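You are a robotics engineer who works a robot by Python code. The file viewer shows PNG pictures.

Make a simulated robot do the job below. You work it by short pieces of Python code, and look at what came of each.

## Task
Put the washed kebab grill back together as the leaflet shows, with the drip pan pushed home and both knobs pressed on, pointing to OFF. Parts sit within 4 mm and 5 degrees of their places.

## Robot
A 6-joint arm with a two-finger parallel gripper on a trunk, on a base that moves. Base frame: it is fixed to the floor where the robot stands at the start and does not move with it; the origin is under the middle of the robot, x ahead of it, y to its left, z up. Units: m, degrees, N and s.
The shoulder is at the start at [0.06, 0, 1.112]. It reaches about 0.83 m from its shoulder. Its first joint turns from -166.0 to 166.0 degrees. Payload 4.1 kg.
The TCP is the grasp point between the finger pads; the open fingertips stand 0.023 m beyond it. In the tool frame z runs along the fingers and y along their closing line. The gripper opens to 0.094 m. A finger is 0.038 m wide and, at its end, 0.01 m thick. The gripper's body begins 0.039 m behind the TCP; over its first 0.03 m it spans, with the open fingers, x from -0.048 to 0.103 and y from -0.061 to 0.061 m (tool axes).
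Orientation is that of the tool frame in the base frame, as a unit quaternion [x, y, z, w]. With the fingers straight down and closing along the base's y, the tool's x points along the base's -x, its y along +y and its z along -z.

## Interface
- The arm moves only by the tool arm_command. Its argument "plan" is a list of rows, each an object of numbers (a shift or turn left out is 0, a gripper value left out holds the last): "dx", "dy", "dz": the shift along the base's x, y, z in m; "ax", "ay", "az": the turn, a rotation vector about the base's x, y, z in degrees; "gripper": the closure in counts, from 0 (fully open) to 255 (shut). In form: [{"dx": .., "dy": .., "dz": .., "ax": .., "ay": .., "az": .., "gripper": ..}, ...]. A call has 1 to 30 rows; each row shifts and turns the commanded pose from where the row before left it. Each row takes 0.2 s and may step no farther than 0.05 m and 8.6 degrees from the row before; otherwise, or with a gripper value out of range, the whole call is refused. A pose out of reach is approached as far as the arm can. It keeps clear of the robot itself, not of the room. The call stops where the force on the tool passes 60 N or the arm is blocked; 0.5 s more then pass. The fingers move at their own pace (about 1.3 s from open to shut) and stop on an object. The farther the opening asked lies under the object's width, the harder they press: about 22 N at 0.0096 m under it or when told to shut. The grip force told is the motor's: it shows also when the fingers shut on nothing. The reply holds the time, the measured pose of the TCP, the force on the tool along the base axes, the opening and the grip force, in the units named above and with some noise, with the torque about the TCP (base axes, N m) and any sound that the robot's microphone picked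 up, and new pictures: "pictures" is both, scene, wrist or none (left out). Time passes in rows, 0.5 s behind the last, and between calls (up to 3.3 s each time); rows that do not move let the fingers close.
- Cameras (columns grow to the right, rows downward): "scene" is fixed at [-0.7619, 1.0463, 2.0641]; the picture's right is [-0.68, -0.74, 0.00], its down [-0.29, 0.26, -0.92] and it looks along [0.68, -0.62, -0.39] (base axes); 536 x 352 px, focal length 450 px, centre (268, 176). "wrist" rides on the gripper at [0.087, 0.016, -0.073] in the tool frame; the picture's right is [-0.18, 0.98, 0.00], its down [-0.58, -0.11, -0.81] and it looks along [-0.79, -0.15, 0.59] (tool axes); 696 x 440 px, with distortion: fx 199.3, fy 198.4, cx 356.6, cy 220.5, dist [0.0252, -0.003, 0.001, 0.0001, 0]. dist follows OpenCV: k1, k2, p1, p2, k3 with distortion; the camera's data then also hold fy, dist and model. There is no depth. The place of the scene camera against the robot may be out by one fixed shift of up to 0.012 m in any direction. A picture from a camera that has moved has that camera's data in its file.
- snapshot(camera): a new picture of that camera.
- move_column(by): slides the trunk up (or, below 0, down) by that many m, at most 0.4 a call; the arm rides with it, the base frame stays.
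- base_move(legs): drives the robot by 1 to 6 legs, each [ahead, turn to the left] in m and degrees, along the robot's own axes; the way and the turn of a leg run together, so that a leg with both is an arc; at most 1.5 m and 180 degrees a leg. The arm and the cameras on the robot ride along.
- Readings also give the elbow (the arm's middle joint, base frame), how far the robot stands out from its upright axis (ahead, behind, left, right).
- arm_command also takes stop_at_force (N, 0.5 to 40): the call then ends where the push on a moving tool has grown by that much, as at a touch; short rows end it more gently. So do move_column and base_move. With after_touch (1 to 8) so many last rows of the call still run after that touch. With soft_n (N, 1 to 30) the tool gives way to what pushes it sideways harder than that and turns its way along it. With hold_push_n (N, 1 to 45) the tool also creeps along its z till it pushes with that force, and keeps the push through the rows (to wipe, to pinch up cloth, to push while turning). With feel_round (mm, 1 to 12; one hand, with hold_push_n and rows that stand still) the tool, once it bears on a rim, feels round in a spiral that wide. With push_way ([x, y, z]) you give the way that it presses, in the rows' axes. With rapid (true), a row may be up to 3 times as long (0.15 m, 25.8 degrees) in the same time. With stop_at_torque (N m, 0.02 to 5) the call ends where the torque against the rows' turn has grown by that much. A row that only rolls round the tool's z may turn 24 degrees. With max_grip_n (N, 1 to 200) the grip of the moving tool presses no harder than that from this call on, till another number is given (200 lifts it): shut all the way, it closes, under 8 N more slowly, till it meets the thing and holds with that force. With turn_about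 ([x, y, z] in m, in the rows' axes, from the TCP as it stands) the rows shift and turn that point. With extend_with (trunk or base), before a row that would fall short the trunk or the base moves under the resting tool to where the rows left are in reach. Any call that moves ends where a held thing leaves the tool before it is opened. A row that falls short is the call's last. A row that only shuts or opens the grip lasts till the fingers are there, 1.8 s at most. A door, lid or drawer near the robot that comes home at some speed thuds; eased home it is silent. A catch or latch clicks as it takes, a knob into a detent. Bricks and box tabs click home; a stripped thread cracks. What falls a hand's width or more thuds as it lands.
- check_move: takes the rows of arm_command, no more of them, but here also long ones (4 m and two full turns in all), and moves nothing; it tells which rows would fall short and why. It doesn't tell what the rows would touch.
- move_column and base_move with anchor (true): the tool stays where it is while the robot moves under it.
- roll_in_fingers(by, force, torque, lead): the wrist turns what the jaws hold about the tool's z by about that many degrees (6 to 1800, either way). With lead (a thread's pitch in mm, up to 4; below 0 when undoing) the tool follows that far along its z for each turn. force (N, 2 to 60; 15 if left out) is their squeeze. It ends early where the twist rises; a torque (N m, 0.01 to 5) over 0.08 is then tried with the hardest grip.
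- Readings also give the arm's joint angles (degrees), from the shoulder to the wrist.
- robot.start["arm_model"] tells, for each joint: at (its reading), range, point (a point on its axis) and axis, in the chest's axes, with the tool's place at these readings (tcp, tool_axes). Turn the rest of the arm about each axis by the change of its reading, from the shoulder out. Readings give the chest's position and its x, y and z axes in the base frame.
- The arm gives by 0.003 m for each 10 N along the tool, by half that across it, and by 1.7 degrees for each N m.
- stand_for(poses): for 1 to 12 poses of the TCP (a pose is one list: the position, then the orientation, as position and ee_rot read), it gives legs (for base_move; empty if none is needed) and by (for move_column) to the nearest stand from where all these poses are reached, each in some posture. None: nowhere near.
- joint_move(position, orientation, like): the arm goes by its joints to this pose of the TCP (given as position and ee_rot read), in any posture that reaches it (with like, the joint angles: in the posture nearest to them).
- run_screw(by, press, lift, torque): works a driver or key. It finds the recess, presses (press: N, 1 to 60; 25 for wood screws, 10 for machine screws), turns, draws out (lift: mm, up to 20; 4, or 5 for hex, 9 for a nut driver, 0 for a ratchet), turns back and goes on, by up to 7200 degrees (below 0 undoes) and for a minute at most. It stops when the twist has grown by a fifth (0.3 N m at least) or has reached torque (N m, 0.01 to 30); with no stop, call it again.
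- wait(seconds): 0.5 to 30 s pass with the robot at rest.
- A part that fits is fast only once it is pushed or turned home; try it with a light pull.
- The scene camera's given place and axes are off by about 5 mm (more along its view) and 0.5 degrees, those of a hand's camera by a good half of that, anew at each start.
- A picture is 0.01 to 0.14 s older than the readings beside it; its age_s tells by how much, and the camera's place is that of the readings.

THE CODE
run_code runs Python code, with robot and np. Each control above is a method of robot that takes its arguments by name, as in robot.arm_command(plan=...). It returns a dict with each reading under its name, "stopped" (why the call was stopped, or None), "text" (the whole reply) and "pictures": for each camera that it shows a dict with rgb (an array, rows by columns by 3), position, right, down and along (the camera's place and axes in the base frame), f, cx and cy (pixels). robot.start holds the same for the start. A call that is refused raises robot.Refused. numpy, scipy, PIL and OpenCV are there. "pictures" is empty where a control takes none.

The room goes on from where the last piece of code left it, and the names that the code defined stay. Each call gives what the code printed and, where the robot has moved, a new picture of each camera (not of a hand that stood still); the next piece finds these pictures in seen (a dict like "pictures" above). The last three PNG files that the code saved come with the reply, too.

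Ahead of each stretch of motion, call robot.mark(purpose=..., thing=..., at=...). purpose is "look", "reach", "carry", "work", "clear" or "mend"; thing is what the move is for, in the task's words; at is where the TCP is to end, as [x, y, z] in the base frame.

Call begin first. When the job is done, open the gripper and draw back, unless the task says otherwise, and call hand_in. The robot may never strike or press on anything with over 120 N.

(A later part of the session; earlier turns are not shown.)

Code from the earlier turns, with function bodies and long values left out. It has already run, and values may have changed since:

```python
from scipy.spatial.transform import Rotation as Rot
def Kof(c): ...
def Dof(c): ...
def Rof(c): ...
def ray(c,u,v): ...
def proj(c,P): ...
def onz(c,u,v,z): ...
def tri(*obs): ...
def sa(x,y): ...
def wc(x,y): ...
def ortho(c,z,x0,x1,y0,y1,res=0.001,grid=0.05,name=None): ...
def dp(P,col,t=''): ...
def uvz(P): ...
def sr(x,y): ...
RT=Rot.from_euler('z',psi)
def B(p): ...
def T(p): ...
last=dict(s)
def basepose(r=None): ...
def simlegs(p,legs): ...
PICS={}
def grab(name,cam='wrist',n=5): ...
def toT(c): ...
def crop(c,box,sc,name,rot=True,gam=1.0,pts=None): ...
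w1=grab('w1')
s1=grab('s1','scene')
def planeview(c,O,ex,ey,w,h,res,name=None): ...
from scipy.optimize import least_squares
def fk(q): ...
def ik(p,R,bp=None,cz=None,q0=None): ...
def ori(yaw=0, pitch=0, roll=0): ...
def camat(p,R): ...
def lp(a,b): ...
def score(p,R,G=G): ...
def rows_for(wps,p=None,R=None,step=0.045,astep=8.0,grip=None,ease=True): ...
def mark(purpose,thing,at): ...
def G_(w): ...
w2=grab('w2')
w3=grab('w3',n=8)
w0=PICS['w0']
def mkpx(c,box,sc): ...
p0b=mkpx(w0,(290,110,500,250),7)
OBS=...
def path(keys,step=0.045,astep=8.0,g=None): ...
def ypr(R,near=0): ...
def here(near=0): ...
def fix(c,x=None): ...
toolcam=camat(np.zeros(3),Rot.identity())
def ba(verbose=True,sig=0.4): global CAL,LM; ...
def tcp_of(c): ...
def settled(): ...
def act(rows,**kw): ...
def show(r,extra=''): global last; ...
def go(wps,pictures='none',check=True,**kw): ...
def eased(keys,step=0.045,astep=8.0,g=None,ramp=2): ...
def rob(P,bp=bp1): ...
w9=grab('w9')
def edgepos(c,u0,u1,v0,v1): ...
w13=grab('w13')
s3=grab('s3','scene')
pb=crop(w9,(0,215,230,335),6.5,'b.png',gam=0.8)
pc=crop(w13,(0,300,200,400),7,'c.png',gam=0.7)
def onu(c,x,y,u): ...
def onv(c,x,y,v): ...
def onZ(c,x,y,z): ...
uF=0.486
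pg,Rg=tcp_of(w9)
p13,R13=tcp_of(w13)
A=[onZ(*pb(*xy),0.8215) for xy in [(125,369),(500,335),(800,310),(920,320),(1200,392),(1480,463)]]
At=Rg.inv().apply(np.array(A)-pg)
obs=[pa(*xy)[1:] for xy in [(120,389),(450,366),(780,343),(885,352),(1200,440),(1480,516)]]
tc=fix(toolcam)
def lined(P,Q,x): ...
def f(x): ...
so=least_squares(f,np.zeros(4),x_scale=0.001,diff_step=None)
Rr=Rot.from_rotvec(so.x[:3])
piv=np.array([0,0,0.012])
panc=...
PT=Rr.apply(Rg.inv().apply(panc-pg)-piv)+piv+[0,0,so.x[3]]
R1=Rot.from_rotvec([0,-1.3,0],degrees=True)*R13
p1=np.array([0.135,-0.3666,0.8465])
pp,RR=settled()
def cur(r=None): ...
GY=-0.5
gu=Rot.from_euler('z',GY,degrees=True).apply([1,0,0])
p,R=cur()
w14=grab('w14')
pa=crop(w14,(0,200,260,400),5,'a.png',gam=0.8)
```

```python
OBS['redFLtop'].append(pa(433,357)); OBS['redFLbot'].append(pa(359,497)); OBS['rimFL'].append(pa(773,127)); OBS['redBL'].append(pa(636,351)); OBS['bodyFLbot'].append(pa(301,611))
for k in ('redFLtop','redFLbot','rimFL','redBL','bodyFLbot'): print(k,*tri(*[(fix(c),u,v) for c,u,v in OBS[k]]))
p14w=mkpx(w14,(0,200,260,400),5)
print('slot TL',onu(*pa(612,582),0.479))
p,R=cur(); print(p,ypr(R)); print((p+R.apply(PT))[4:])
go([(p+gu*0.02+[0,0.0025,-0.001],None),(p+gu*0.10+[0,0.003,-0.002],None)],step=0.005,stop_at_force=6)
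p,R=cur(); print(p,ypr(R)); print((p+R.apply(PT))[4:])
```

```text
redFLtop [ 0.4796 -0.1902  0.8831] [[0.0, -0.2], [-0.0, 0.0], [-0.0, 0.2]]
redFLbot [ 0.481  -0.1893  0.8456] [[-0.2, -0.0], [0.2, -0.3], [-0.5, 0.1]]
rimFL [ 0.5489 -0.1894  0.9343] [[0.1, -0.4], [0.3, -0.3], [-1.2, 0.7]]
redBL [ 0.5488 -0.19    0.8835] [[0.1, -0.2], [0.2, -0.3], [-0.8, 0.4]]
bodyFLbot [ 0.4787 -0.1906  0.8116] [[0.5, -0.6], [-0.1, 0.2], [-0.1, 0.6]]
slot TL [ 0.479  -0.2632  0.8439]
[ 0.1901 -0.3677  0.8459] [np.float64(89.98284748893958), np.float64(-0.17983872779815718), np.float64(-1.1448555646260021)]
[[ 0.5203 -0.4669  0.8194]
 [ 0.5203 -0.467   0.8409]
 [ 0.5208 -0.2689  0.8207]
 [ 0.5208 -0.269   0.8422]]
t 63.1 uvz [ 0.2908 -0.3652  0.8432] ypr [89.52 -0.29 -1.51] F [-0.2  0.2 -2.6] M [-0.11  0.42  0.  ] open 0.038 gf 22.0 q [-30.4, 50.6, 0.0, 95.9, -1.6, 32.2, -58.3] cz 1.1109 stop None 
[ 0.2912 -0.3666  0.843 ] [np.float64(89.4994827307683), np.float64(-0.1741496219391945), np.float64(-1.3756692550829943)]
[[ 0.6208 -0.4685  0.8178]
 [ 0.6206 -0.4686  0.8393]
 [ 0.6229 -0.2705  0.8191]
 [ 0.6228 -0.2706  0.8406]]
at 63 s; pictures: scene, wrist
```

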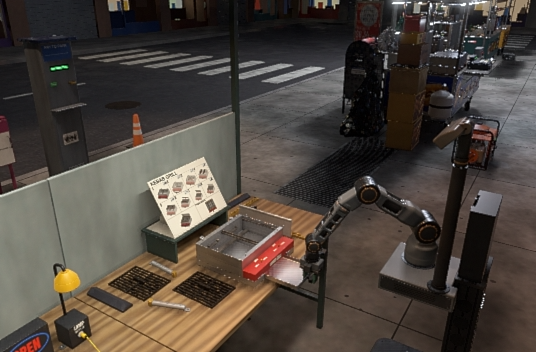

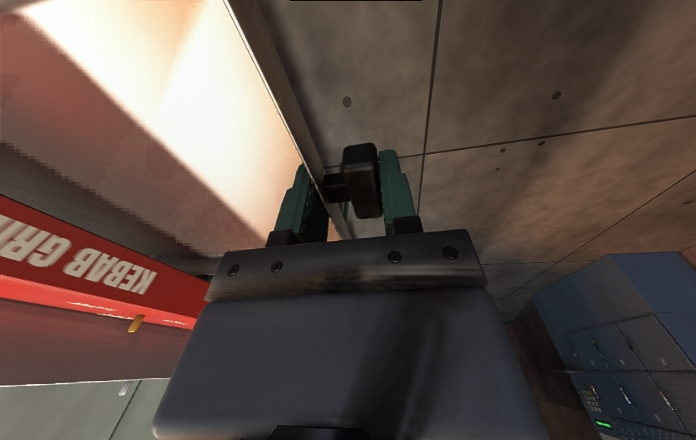

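```python
p,R=cur()
go([(p+gu*(0.403-p[0])+[0,0.0005,-0.0005],None)],step=0.005,stop_at_force=6)
p,R=cur(); print(p,ypr(R)); print((p+R.apply(PT)))
w15=grab('w15')
```

```text
t 68.2 uvz [ 0.4044 -0.366   0.8444] ypr [89.69  0.07 -1.24] F [-1.   2.7 -4.2] M [0.05 0.56 0.16] open 0.038 gf 21.8 q [-24.7, 65.1, 0.0, 64.9, -0.7, 48.8, -65.0] cz 1.1109 stop None 
[ 0.4033 -0.3684  0.8431] [np.float64(89.62030383447981), np.float64(-0.05023023183737654), np.float64(-1.2571162392243518)]
[[ 0.418  -0.4668  0.8157]
 [ 0.4179 -0.467   0.8372]
 [ 0.4197 -0.2688  0.8175]
 [ 0.4196 -0.269   0.839 ]
 [ 0.733  -0.4696  0.817 ]
 [ 0.7329 -0.4698  0.8385]
 [ 0.7347 -0.2716  0.8188]
 [ 0.7346 -0.2718  0.8403]]
at 68 s; pictures: scene, wrist
```

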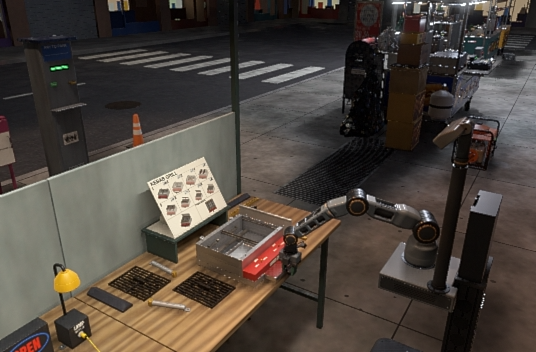

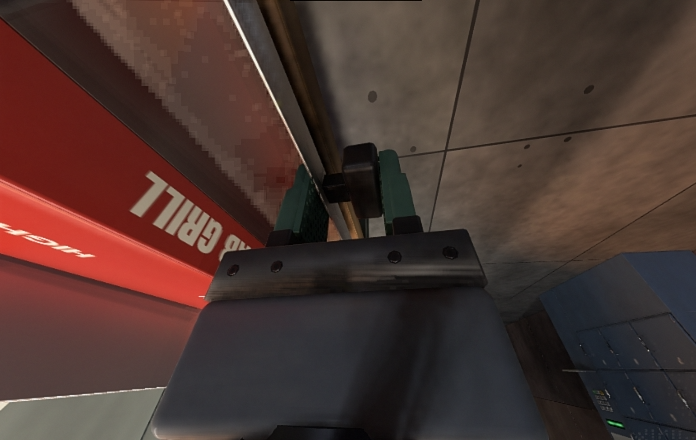

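```python
mark('work','drip pan',[0.405,-0.3675,0.842])
act([dict(z=-0.001,v=0.001),dict(g=G_(0.068))])
p,R=cur()
Rv=ori(89.5)
go([([p[0]-0.003,p[1],0.868],Rv,dict(step=0.015)),([0.345,p[1],0.872],None,dict(step=0.03)),([0.328,p[1],0.862],None),([0.328,p[1],0.842],None,dict(step=0.012))])
p,R=cur(); print(p,ypr(R))
go([(p+gu*(0.413-p[0]),None)],step=0.004,stop_at_force=8)
p,R=cur(); print(p,ypr(R))
w16=grab('w16')
```

```text
t 69.8 uvz [ 0.4034 -0.3661  0.8421] ypr [89.84 -0.29 -1.51] F [-0.4 -0.3 -0.4] M [-0.02  0.01  0.06] open 0.0681 gf 0.1 q [-24.9, 65.4, 0.0, 64.7, -1.1, 48.6, -64.5] cz 1.1109 stop None 
t 71.6 uvz [ 0.3289 -0.3656  0.844 ] ypr [89.69 -0.04 -0.32] F [-0.5  0.4 -0.5] M [-0.   -0.01 -0.03] open 0.0681 gf 0.1 q [-28.1, 55.1, 0.0, 86.0, -0.2, 38.6, -61.9] cz 1.1109 stop None 
[ 0.3292 -0.364   0.8431] [np.float64(89.73840952239117), np.float64(0.001263233454755971), np.float64(-0.22761504597400992)]
t 76.3 uvz [ 0.4033 -0.3647  0.8438] ypr [89.69  0.07 -0.09] F [-3.1  0.3  0.8] M [0.03 0.03 0.  ] open 0.0672 gf 0.1 q [-24.8, 65.9, 0.0, 63.3, 0.1, 50.8, -65.5] cz 1.1109 stop stopped in row 21: the force on the tool changed by as much as was asked; the commanded po 
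[ 0.401  -0.3637  0.8452] [np.float64(89.7446585077586), np.float64(-0.0057224778108542216), np.float64(0.014387483321165712)]
at 76 s; pictures: scene, wrist
```

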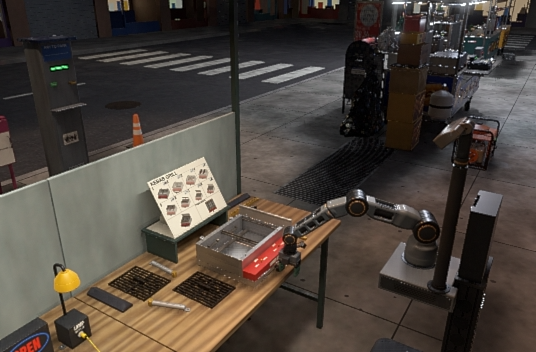

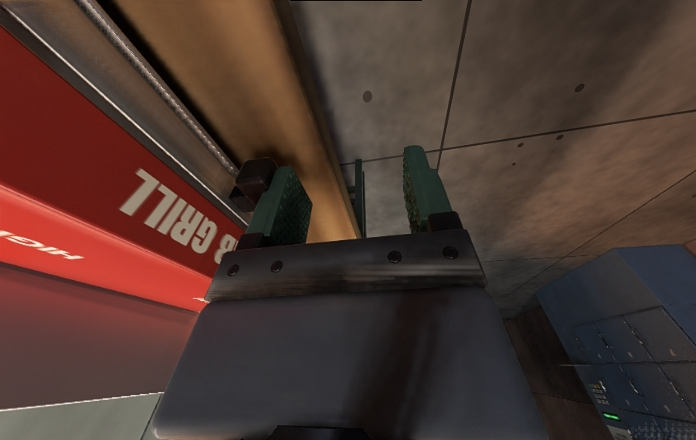

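```python
p,R=cur()
go([(p+gu*0.008,None)],step=0.001,stop_at_force=14)
p,R=cur(); print(p,ypr(R))
w17=grab('w17')
pa=crop(w16,(0,0,330,300),3.5,'a.png',gam=0.6)
pb=crop(w17,(0,0,330,300),3.5,'b.png',gam=0.6)
```

```text
t 78.5 uvz [ 0.4038 -0.3634  0.8451] ypr [89.53 -0.03  0.41] F [-10.1   1.1   3.8] M [ 0.02 -0.02  0.02] open 0.0655 gf 0.0 q [-24.7, 66.6, 0.0, 61.8, 0.3, 52.0, -65.5] cz 1.1121 stop stopped in row 8: the force on the tool changed by as much as was asked; the commanded pos 
[ 0.4037 -0.3646  0.8434] [np.float64(89.5149574790488), np.float64(-0.04885701801712368), np.float64(0.4967854936259967)]
at 78 s; pictures: scene, wrist, a.png, b.png
```

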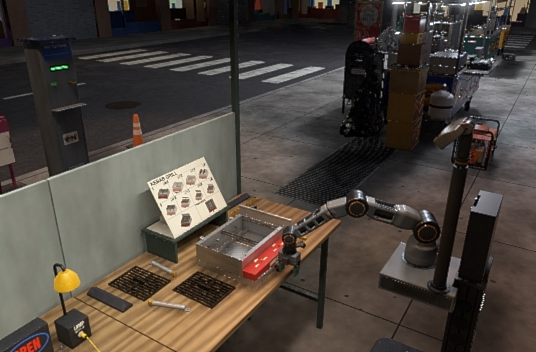

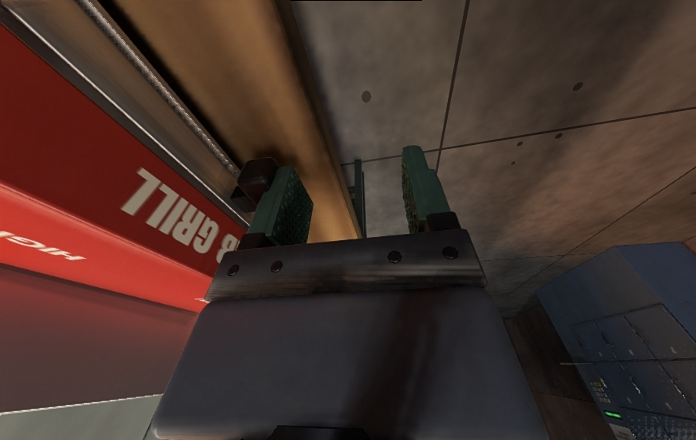

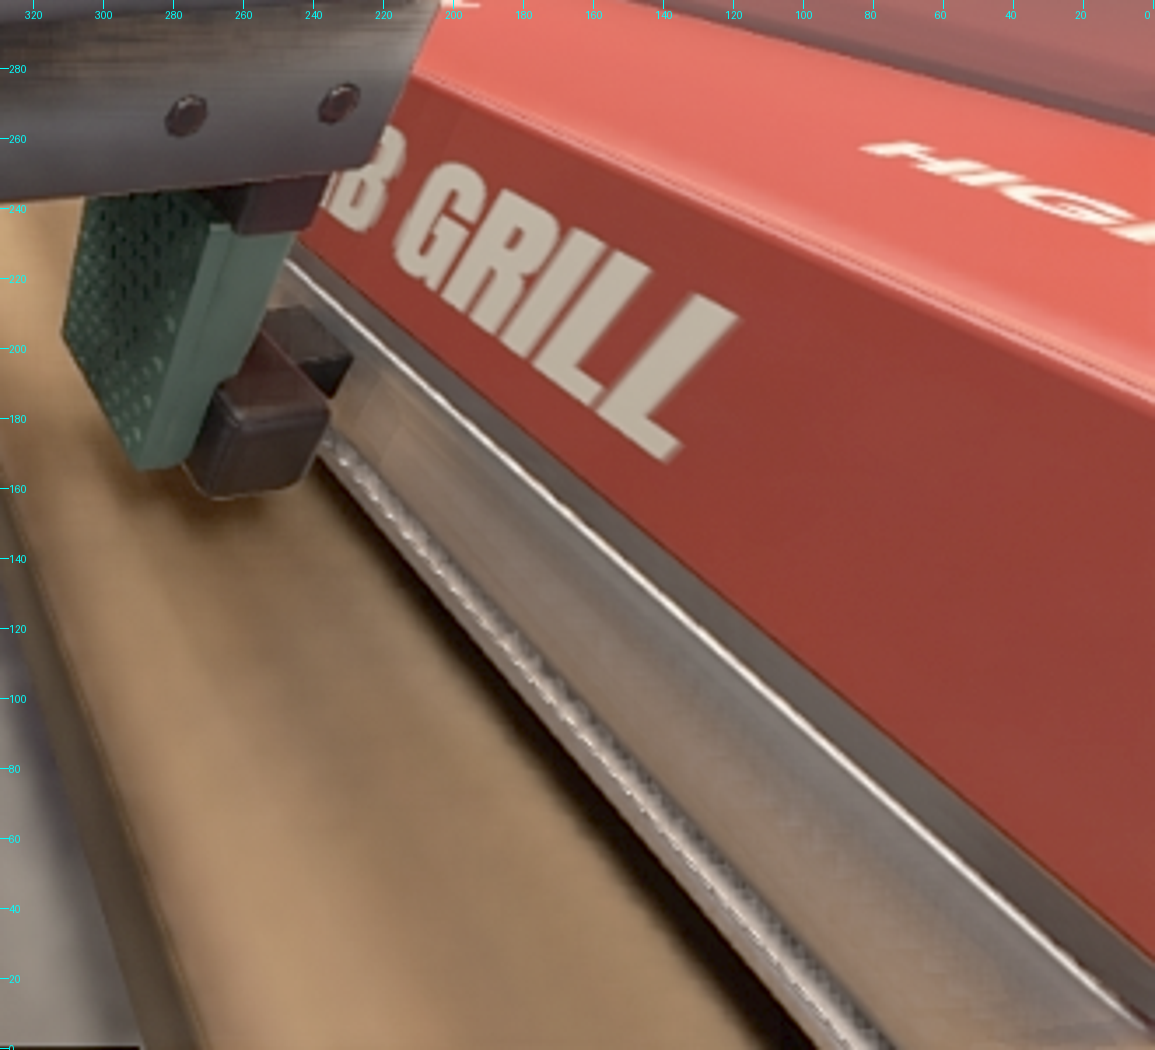

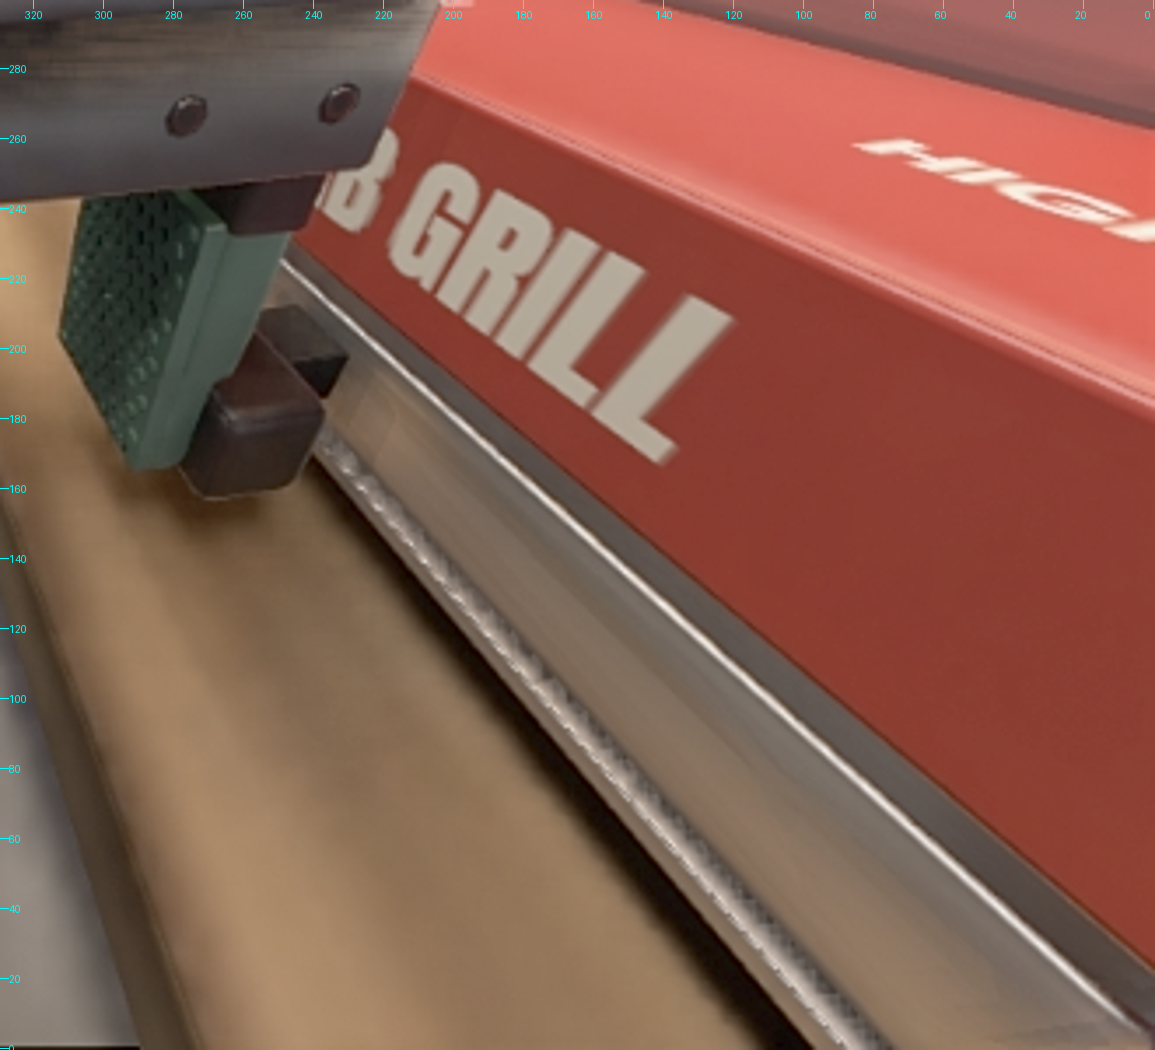

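```python
ortho(fix(w2),0.815,0.5,1.2,-0.22,0.35,res=0.0006,grid=0.05,name='a.png')
ortho(fix(PICS['w0']),0.815,0.5,1.2,-0.22,0.35,res=0.0006,grid=0.05,name='b.png')
ortho(PICS['s0'],0.815,0.5,1.2,-0.22,0.35,res=0.0006,grid=0.05,name='c.png')
p1c=mkpx(w1,(405,0,625,210),6); p2b=mkpx(w2,(370,0,570,210),6); p2c=mkpx(w2,(230,130,470,260),6)
print('shelf FL bottom',tri((fix(w1),*p1c(240,48)[1:]),(fix(w2),*p2b(455,25)[1:])))
print('shelf FL',onZ(*p1c(230,35),0.94), 'shelf FR',onZ(*p2c(1023,195),0.94),tri((fix(w2),*p2c(1023,195)[1:]),(fix(w3),*mkpx(w3,(60,0,300,130),6)(422,620)[1:])))
```

```text
shelf FL bottom (array([ 0.9152, -0.1453,  0.9293]), [[-0.1, 0.2], [0.0, -0.2]])
shelf FL [ 0.9091 -0.1518  0.94  ] shelf FR [ 0.9092 -0.5984  0.94  ] (array([ 0.9156, -0.6026,  0.9348]), [[-0.1, 0.1], [0.1, -0.1]])
at 78 s; pictures: a.png, b.png, c.png
```

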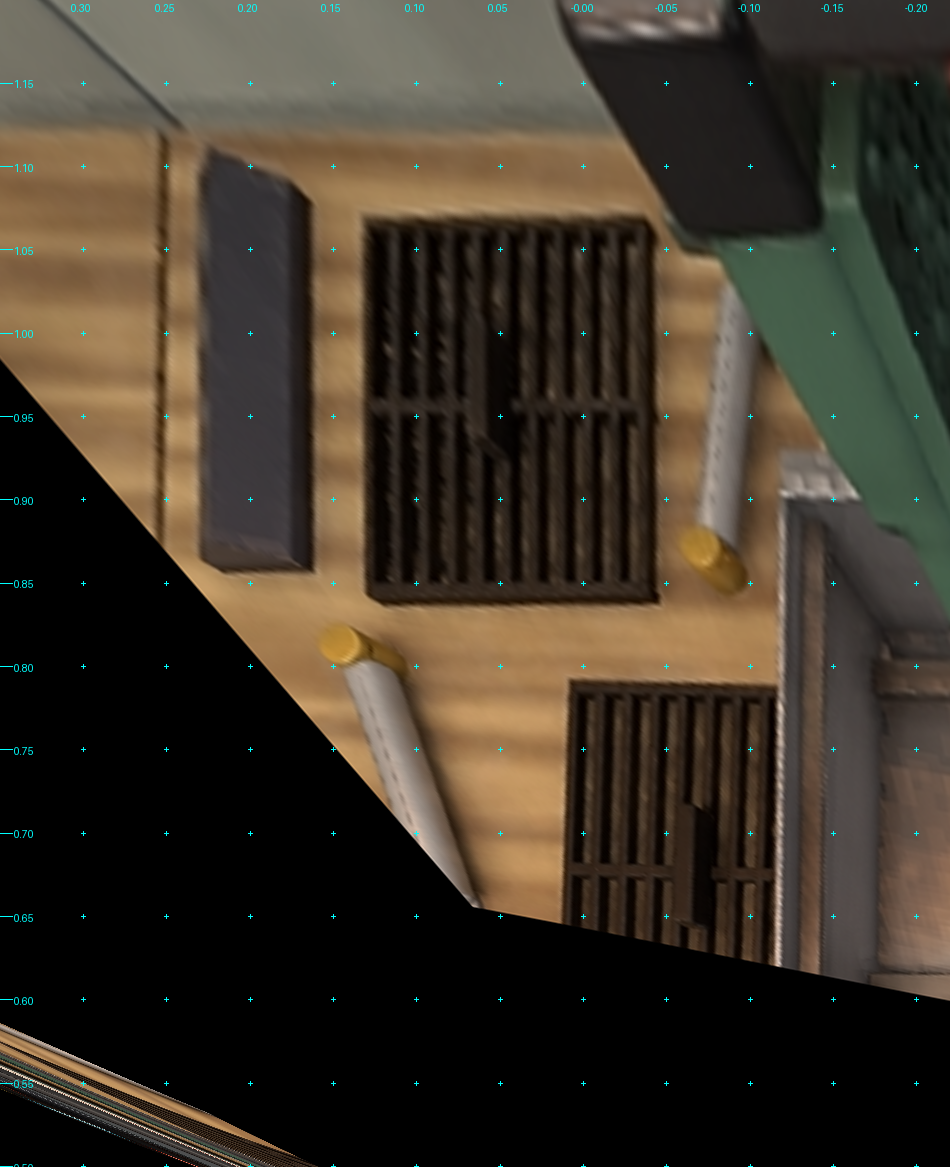

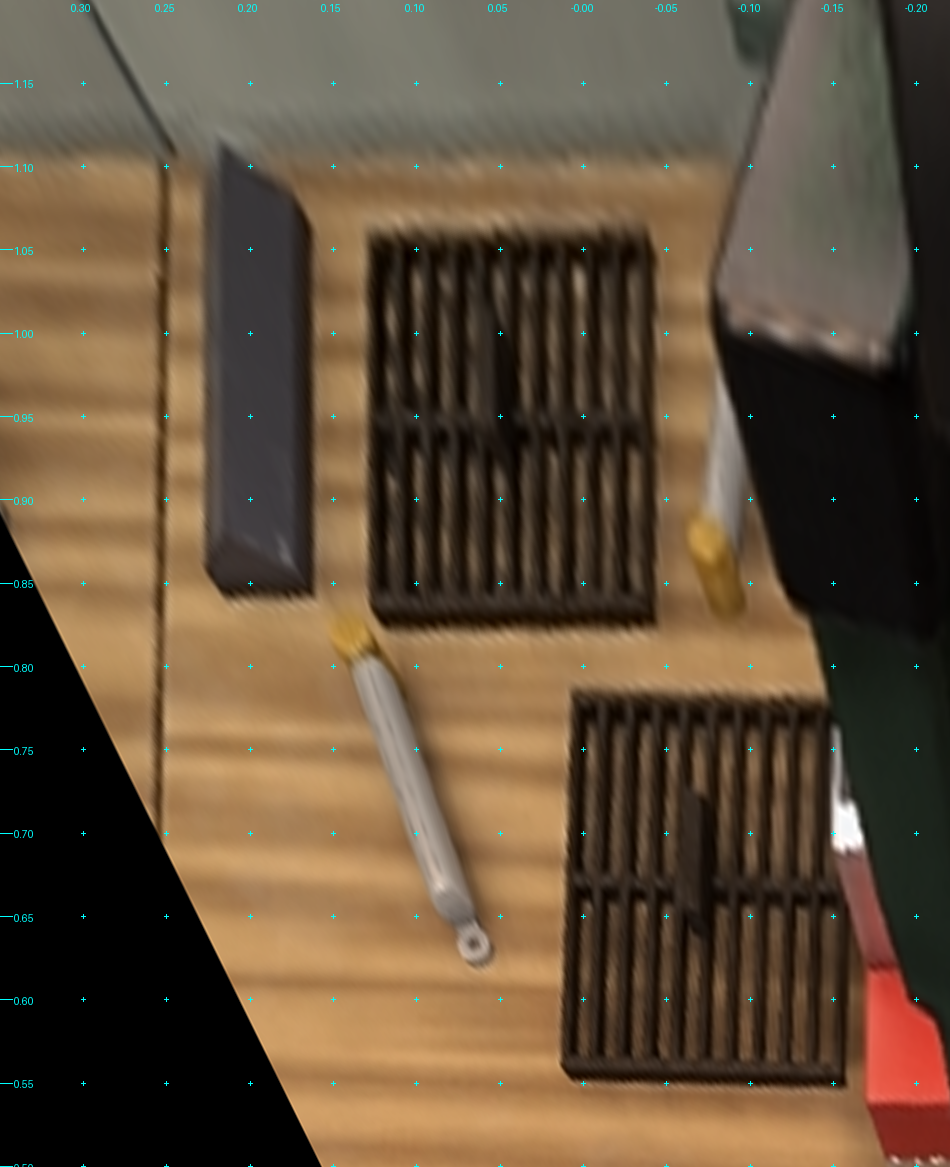

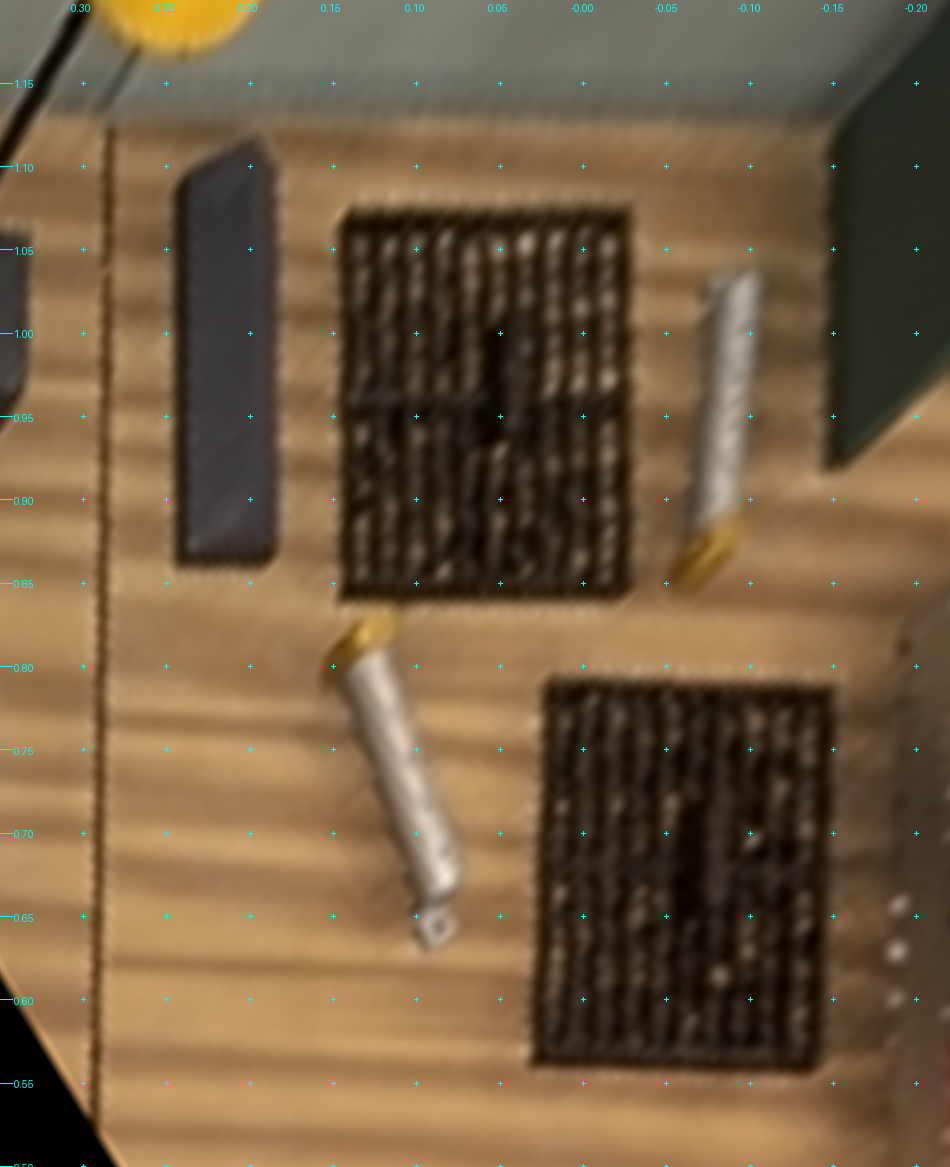

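```python
pa=crop(w17,(320,140,400,250),9,'a.png',gam=0.5)
pb=crop(s1,(260,300,400,352),10,'b.png',rot=False,gam=0.5)
pc=crop(s3,(330,290,480,352),10,'c.png',rot=False,gam=0.5)
```

```text
at 78 s; pictures: a.png, b.png, c.png
```

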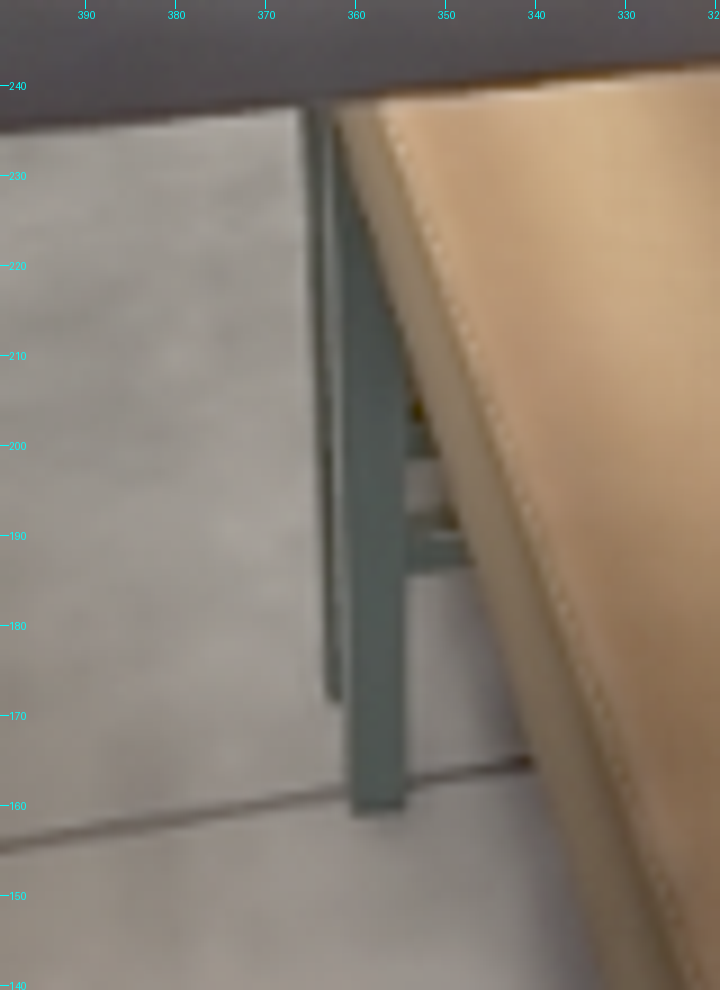

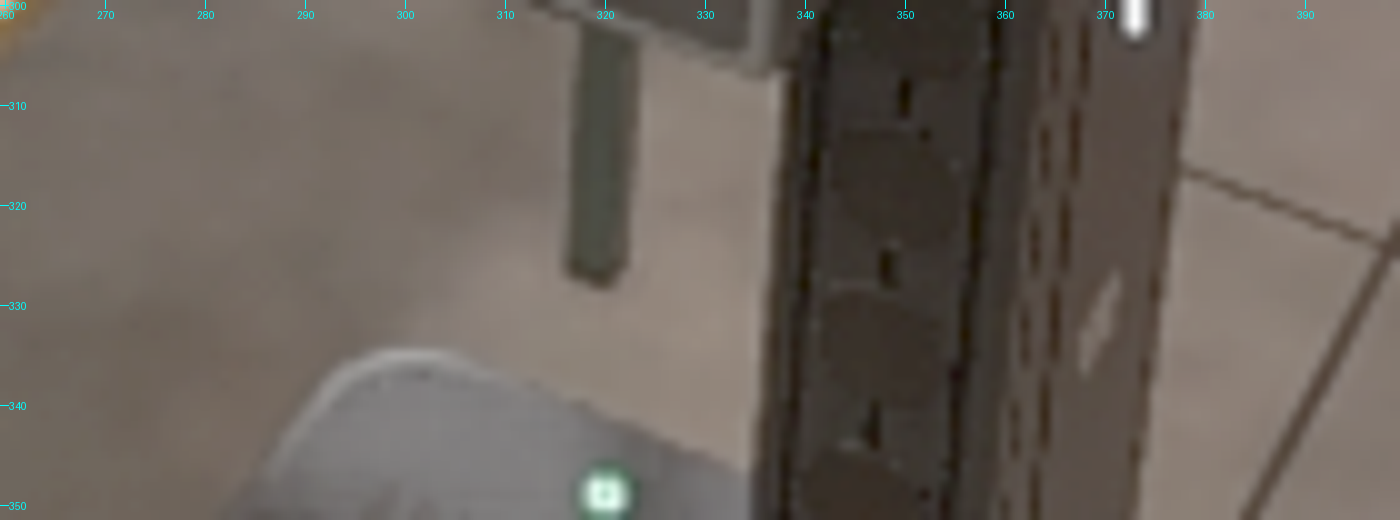

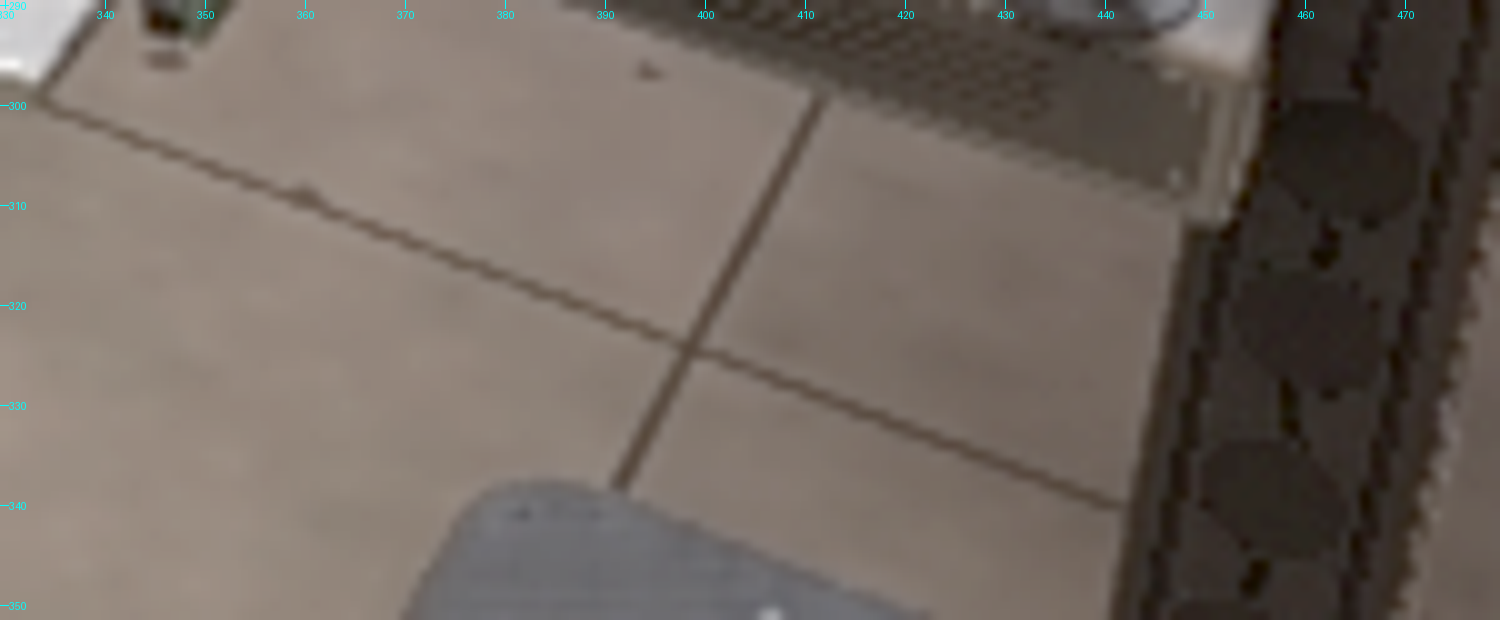

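```python
print('leg',onZ(*pa(350,815),0),onZ(*pa(405,808),0),'leg2',onZ(*pa(328,702),0))
bp3=np.array([-0.1893,-0.6045,-0.44])
for z in (0.2,0.25,0.3):
    print(z,[rob(onz(*pb(*xy),z))[:2].round(3).tolist() for xy in [(270,470),(320,385),(400,350),(480,370),(750,470),(430,372)]])
    print(z,[rob(onz(*pc(*xy),z),bp3)[:2].round(3).tolist() for xy in [(405,610),(460,520),(540,480),(620,492),(930,610),(523,514)]])
print(last['stands out'])
```

```text
leg [0.4867 0.2213 0.    ] [ 0.5206  0.2197 -0.    ] leg2 [0.4881 0.3101 0.    ]
0.2 [[0.274, -0.134], [0.282, -0.208], [0.255, -0.257], [0.208, -0.266], [0.043, -0.273], [0.232, -0.249]]
0.2 [[0.272, -0.124], [0.27, -0.206], [0.241, -0.261], [0.199, -0.276], [0.024, -0.278], [0.241, -0.23]]
0.25 [[0.25, -0.088], [0.257, -0.159], [0.231, -0.207], [0.185, -0.216], [0.024, -0.223], [0.208, -0.2]]
0.25 [[0.257, -0.071], [0.255, -0.152], [0.228, -0.206], [0.187, -0.22], [0.016, -0.222], [0.227, -0.175]]
0.3 [[0.225, -0.041], [0.232, -0.11], [0.207, -0.157], [0.162, -0.165], [0.006, -0.172], [0.185, -0.15]]
0.3 [[0.243, -0.019], [0.241, -0.098], [0.214, -0.15], [0.174, -0.164], [0.008, -0.165], [0.213, -0.12]]
[0.647, 0.26, 0.297, 0.268]
at 78 s; pictures: none, as the robot has not moved
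```

```python
tc=fix(toolcam)
for px in [(207,300),(152,420),(490,292),(543,415)]:
    o,d=ray(tc,*px); print(px,[(o+d*(x-o[0])/d[0]).round(3).tolist() for x in(0.03,0.04,0.048)])
mark('clear','drip pan',[0.19,-0.467,0.96])
h=here(90)
go(eased([h,[0.36,-0.37,0.868,86,0,0],[0.27,-0.42,0.94,52,0,0],[0.19,-0.467,0.96,17.6,0,0]],g=G_(0.06),ramp=1))
def solve_legs(p0,target,turn,r1=0.1,r2=0.1,final=0.0):
    def mk(x): 
        t1=x[0]; t2=target[2]-p0[2]-t1
        L=[[r1*abs(np.radians(t1)),t1],[x[1],0],[r2*abs(np.radians(t2)),t2]]
        return L+([[final,0]] if final else [])
    so=least_squares(lambda x:(simlegs(p0,mk(x))-target)[:2],[turn,0.3])
    return [[round(float(a),4),round(float(b),2)] for a,b in mk(so.x)]
legs=solve_legs(basepose(),np.array([0.275,-0.068,0]),70,0.12,0.12,0.1); print(legs,simlegs(basepose(),legs))
mark('reach','burner',[0.725,0.10,0.825])
r=robot.base_move(legs=legs); show(r); print(basepose())
w18=grab('w18')
```

```text
(207, 300) [[0.03, -0.04, -0.06], [0.04, -0.03, -0.063], [0.048, -0.022, -0.065]]
(152, 420) [[0.03, -0.041, -0.088], [0.04, -0.031, -0.086], [0.048, -0.022, -0.085]]
(490, 292) [[0.03, 0.045, -0.062], [0.04, 0.041, -0.065], [0.048, 0.038, -0.067]]
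(543, 415) [[0.03, 0.046, -0.085], [0.04, 0.041, -0.083], [0.048, 0.038, -0.082]]
t 81.1 uvz [ 0.1934 -0.468   0.9597] ypr [17.72  0.37 -0.35] F [-0.1 -0.2  0.9] M [-0.    0.03 -0.02] open 0.0599 gf 0.0 q [-23.7, 18.1, 0.0, 128.0, -0.8, 33.6, 6.3] cz 1.1123 stop None 
[[0.1478, 70.56], [0.402, 0.0], [0.1468, -70.11], [0.1, 0.0]] [ 0.275  -0.068   0.0011]
t 90.9 uvz [0.647  0.0781 0.9603] ypr [19.39  0.33 -0.47] F [0.4 0.3 0.1] M [ 0.    0.01 -0.01] open 0.0599 gf 0.1 q [-23.7, 18.3, 0.0, 127.8, -0.8, 33.7, 6.2] cz 1.1115 stop None 
[ 0.2676 -0.0696  1.1575]
at 91 s; pictures: scene, wrist
```

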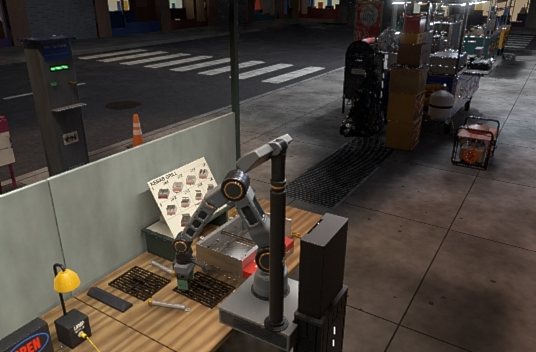

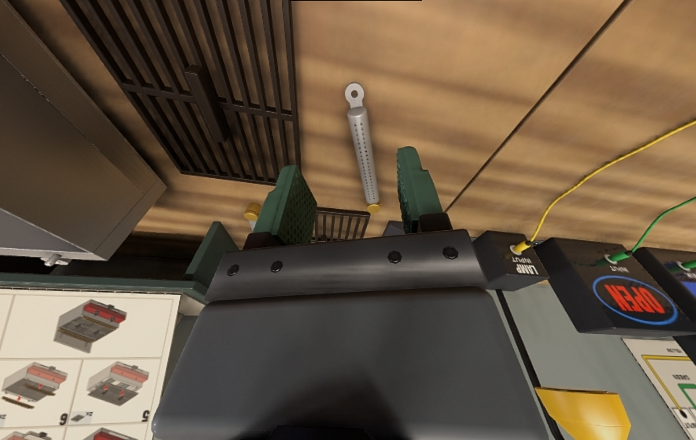

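```python
pa=crop(w18,(320,70,410,230),7,'a.png',gam=0.9)
pb=crop(w2,(620,0,696,130),9,'b.png',gam=0.9)
pc=crop(w0,(565,115,625,195),14,'c.png',gam=0.9)
```

```text
at 91 s; pictures: a.png, b.png, c.png
```

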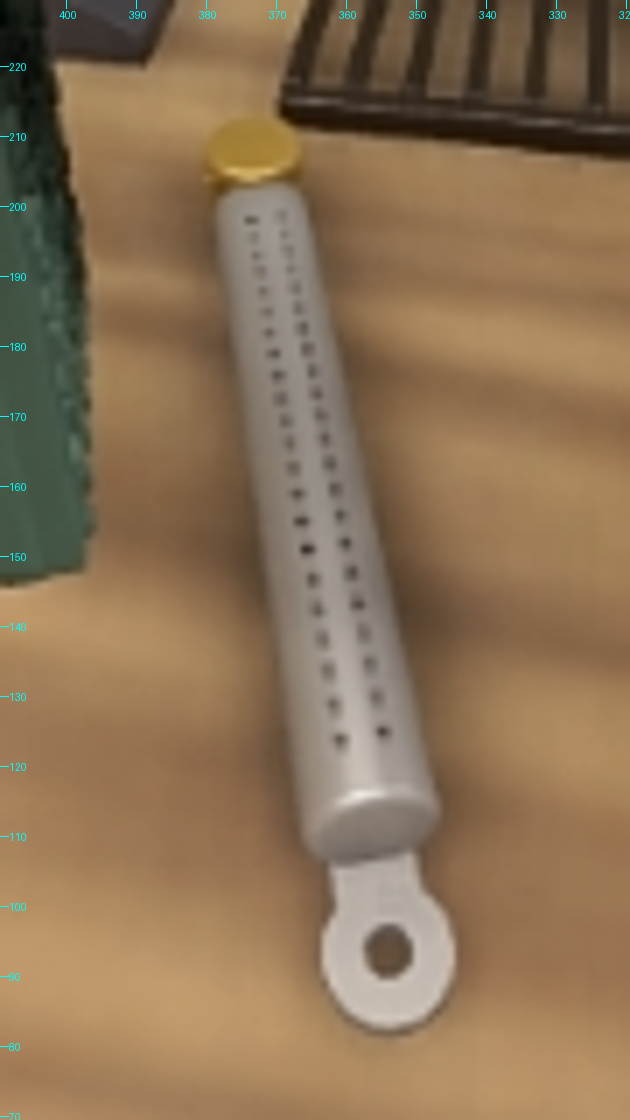

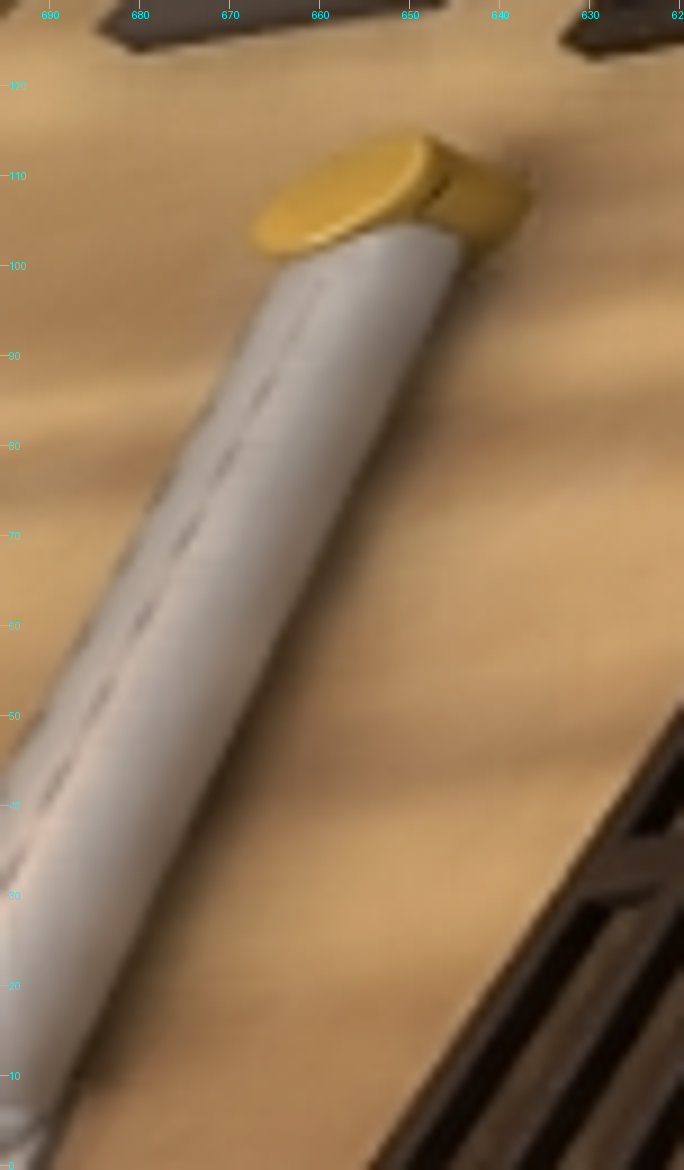

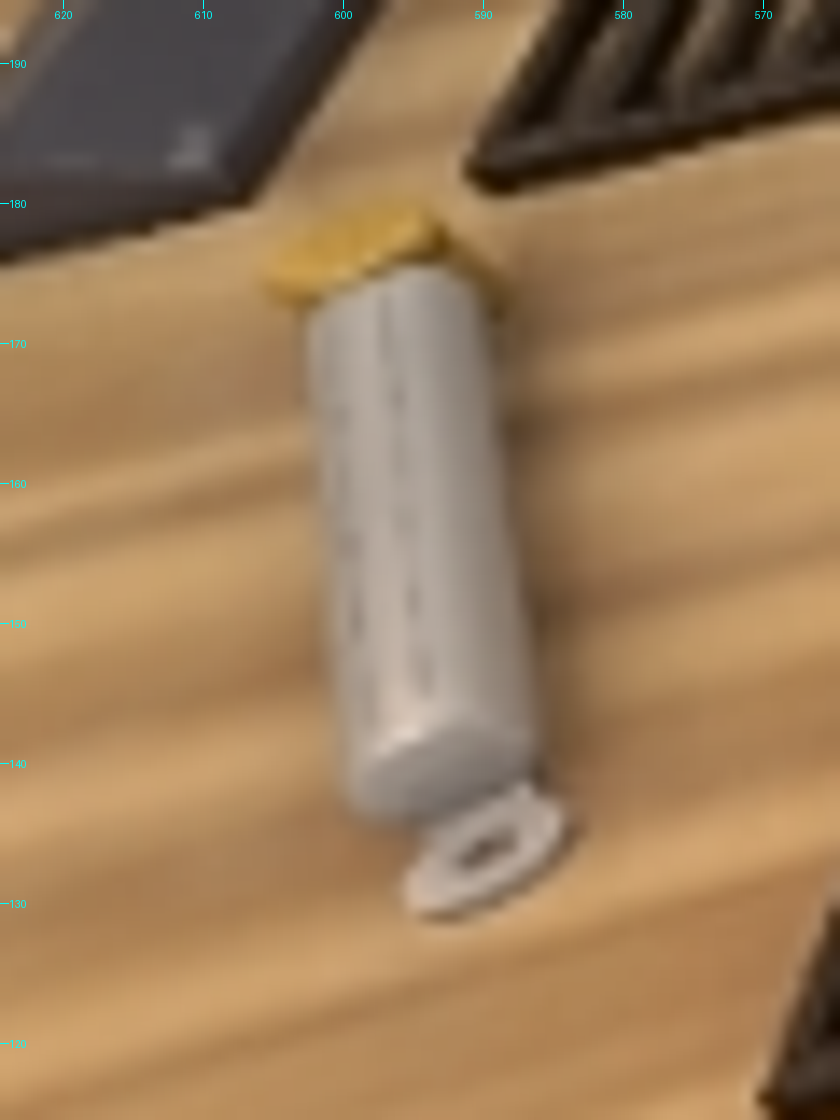

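```python
OBS['A_collar']=[pa(255,147),pb(342,195),pc(355,250)]
OBS['A_eye']=[pa(388,951),pc(486,850)]
def ftri(k): return tri(*[(fix(c),u,v) for c,u,v in OBS[k]])
print(ftri('A_collar'),ftri('A_eye'))
for z in (0.802,0.804,0.806): print(onZ(*pa(388,951),z), 'hole dia',np.linalg.norm(onZ(*pa(364,951),z)-onZ(*pa(412,951),z)),'ring',np.linalg.norm(onZ(*pa(321,951),z)-onZ(*pa(456,951),z)))
print('tube dia',np.linalg.norm(onZ(*pa(303,830),0.817)-onZ(*pa(439,805),0.817)),onZ(*pa(371,830),0.817))
ortho(fix(w18),0.804,0.58,0.90,-0.2,0.16,res=0.0003,grid=0.02,name='a.png')
pb=crop(w18,(0,100,280,330),5,'b.png',gam=0.7)
```

```text
(array([0.8073, 0.1334, 0.8234]), [[-0.2, -0.4], [-1.3, -0.0], [1.1, 0.3]]) (array([0.649 , 0.0781, 0.8008]), [[-0.4, 0.5], [0.3, -0.3]])
[0.6479 0.0784 0.802 ] hole dia 0.007299592420455963 ring 0.020529688152003737
[0.6472 0.0784 0.804 ] hole dia 0.007237547553716899 ring 0.020355190496214676
[0.6464 0.0783 0.806 ] hole dia 0.007175502686977866 ring 0.020180692840425635
tube dia 0.021196673505740744 [0.658  0.0827 0.817 ]
at 91 s; pictures: a.png, b.png
```

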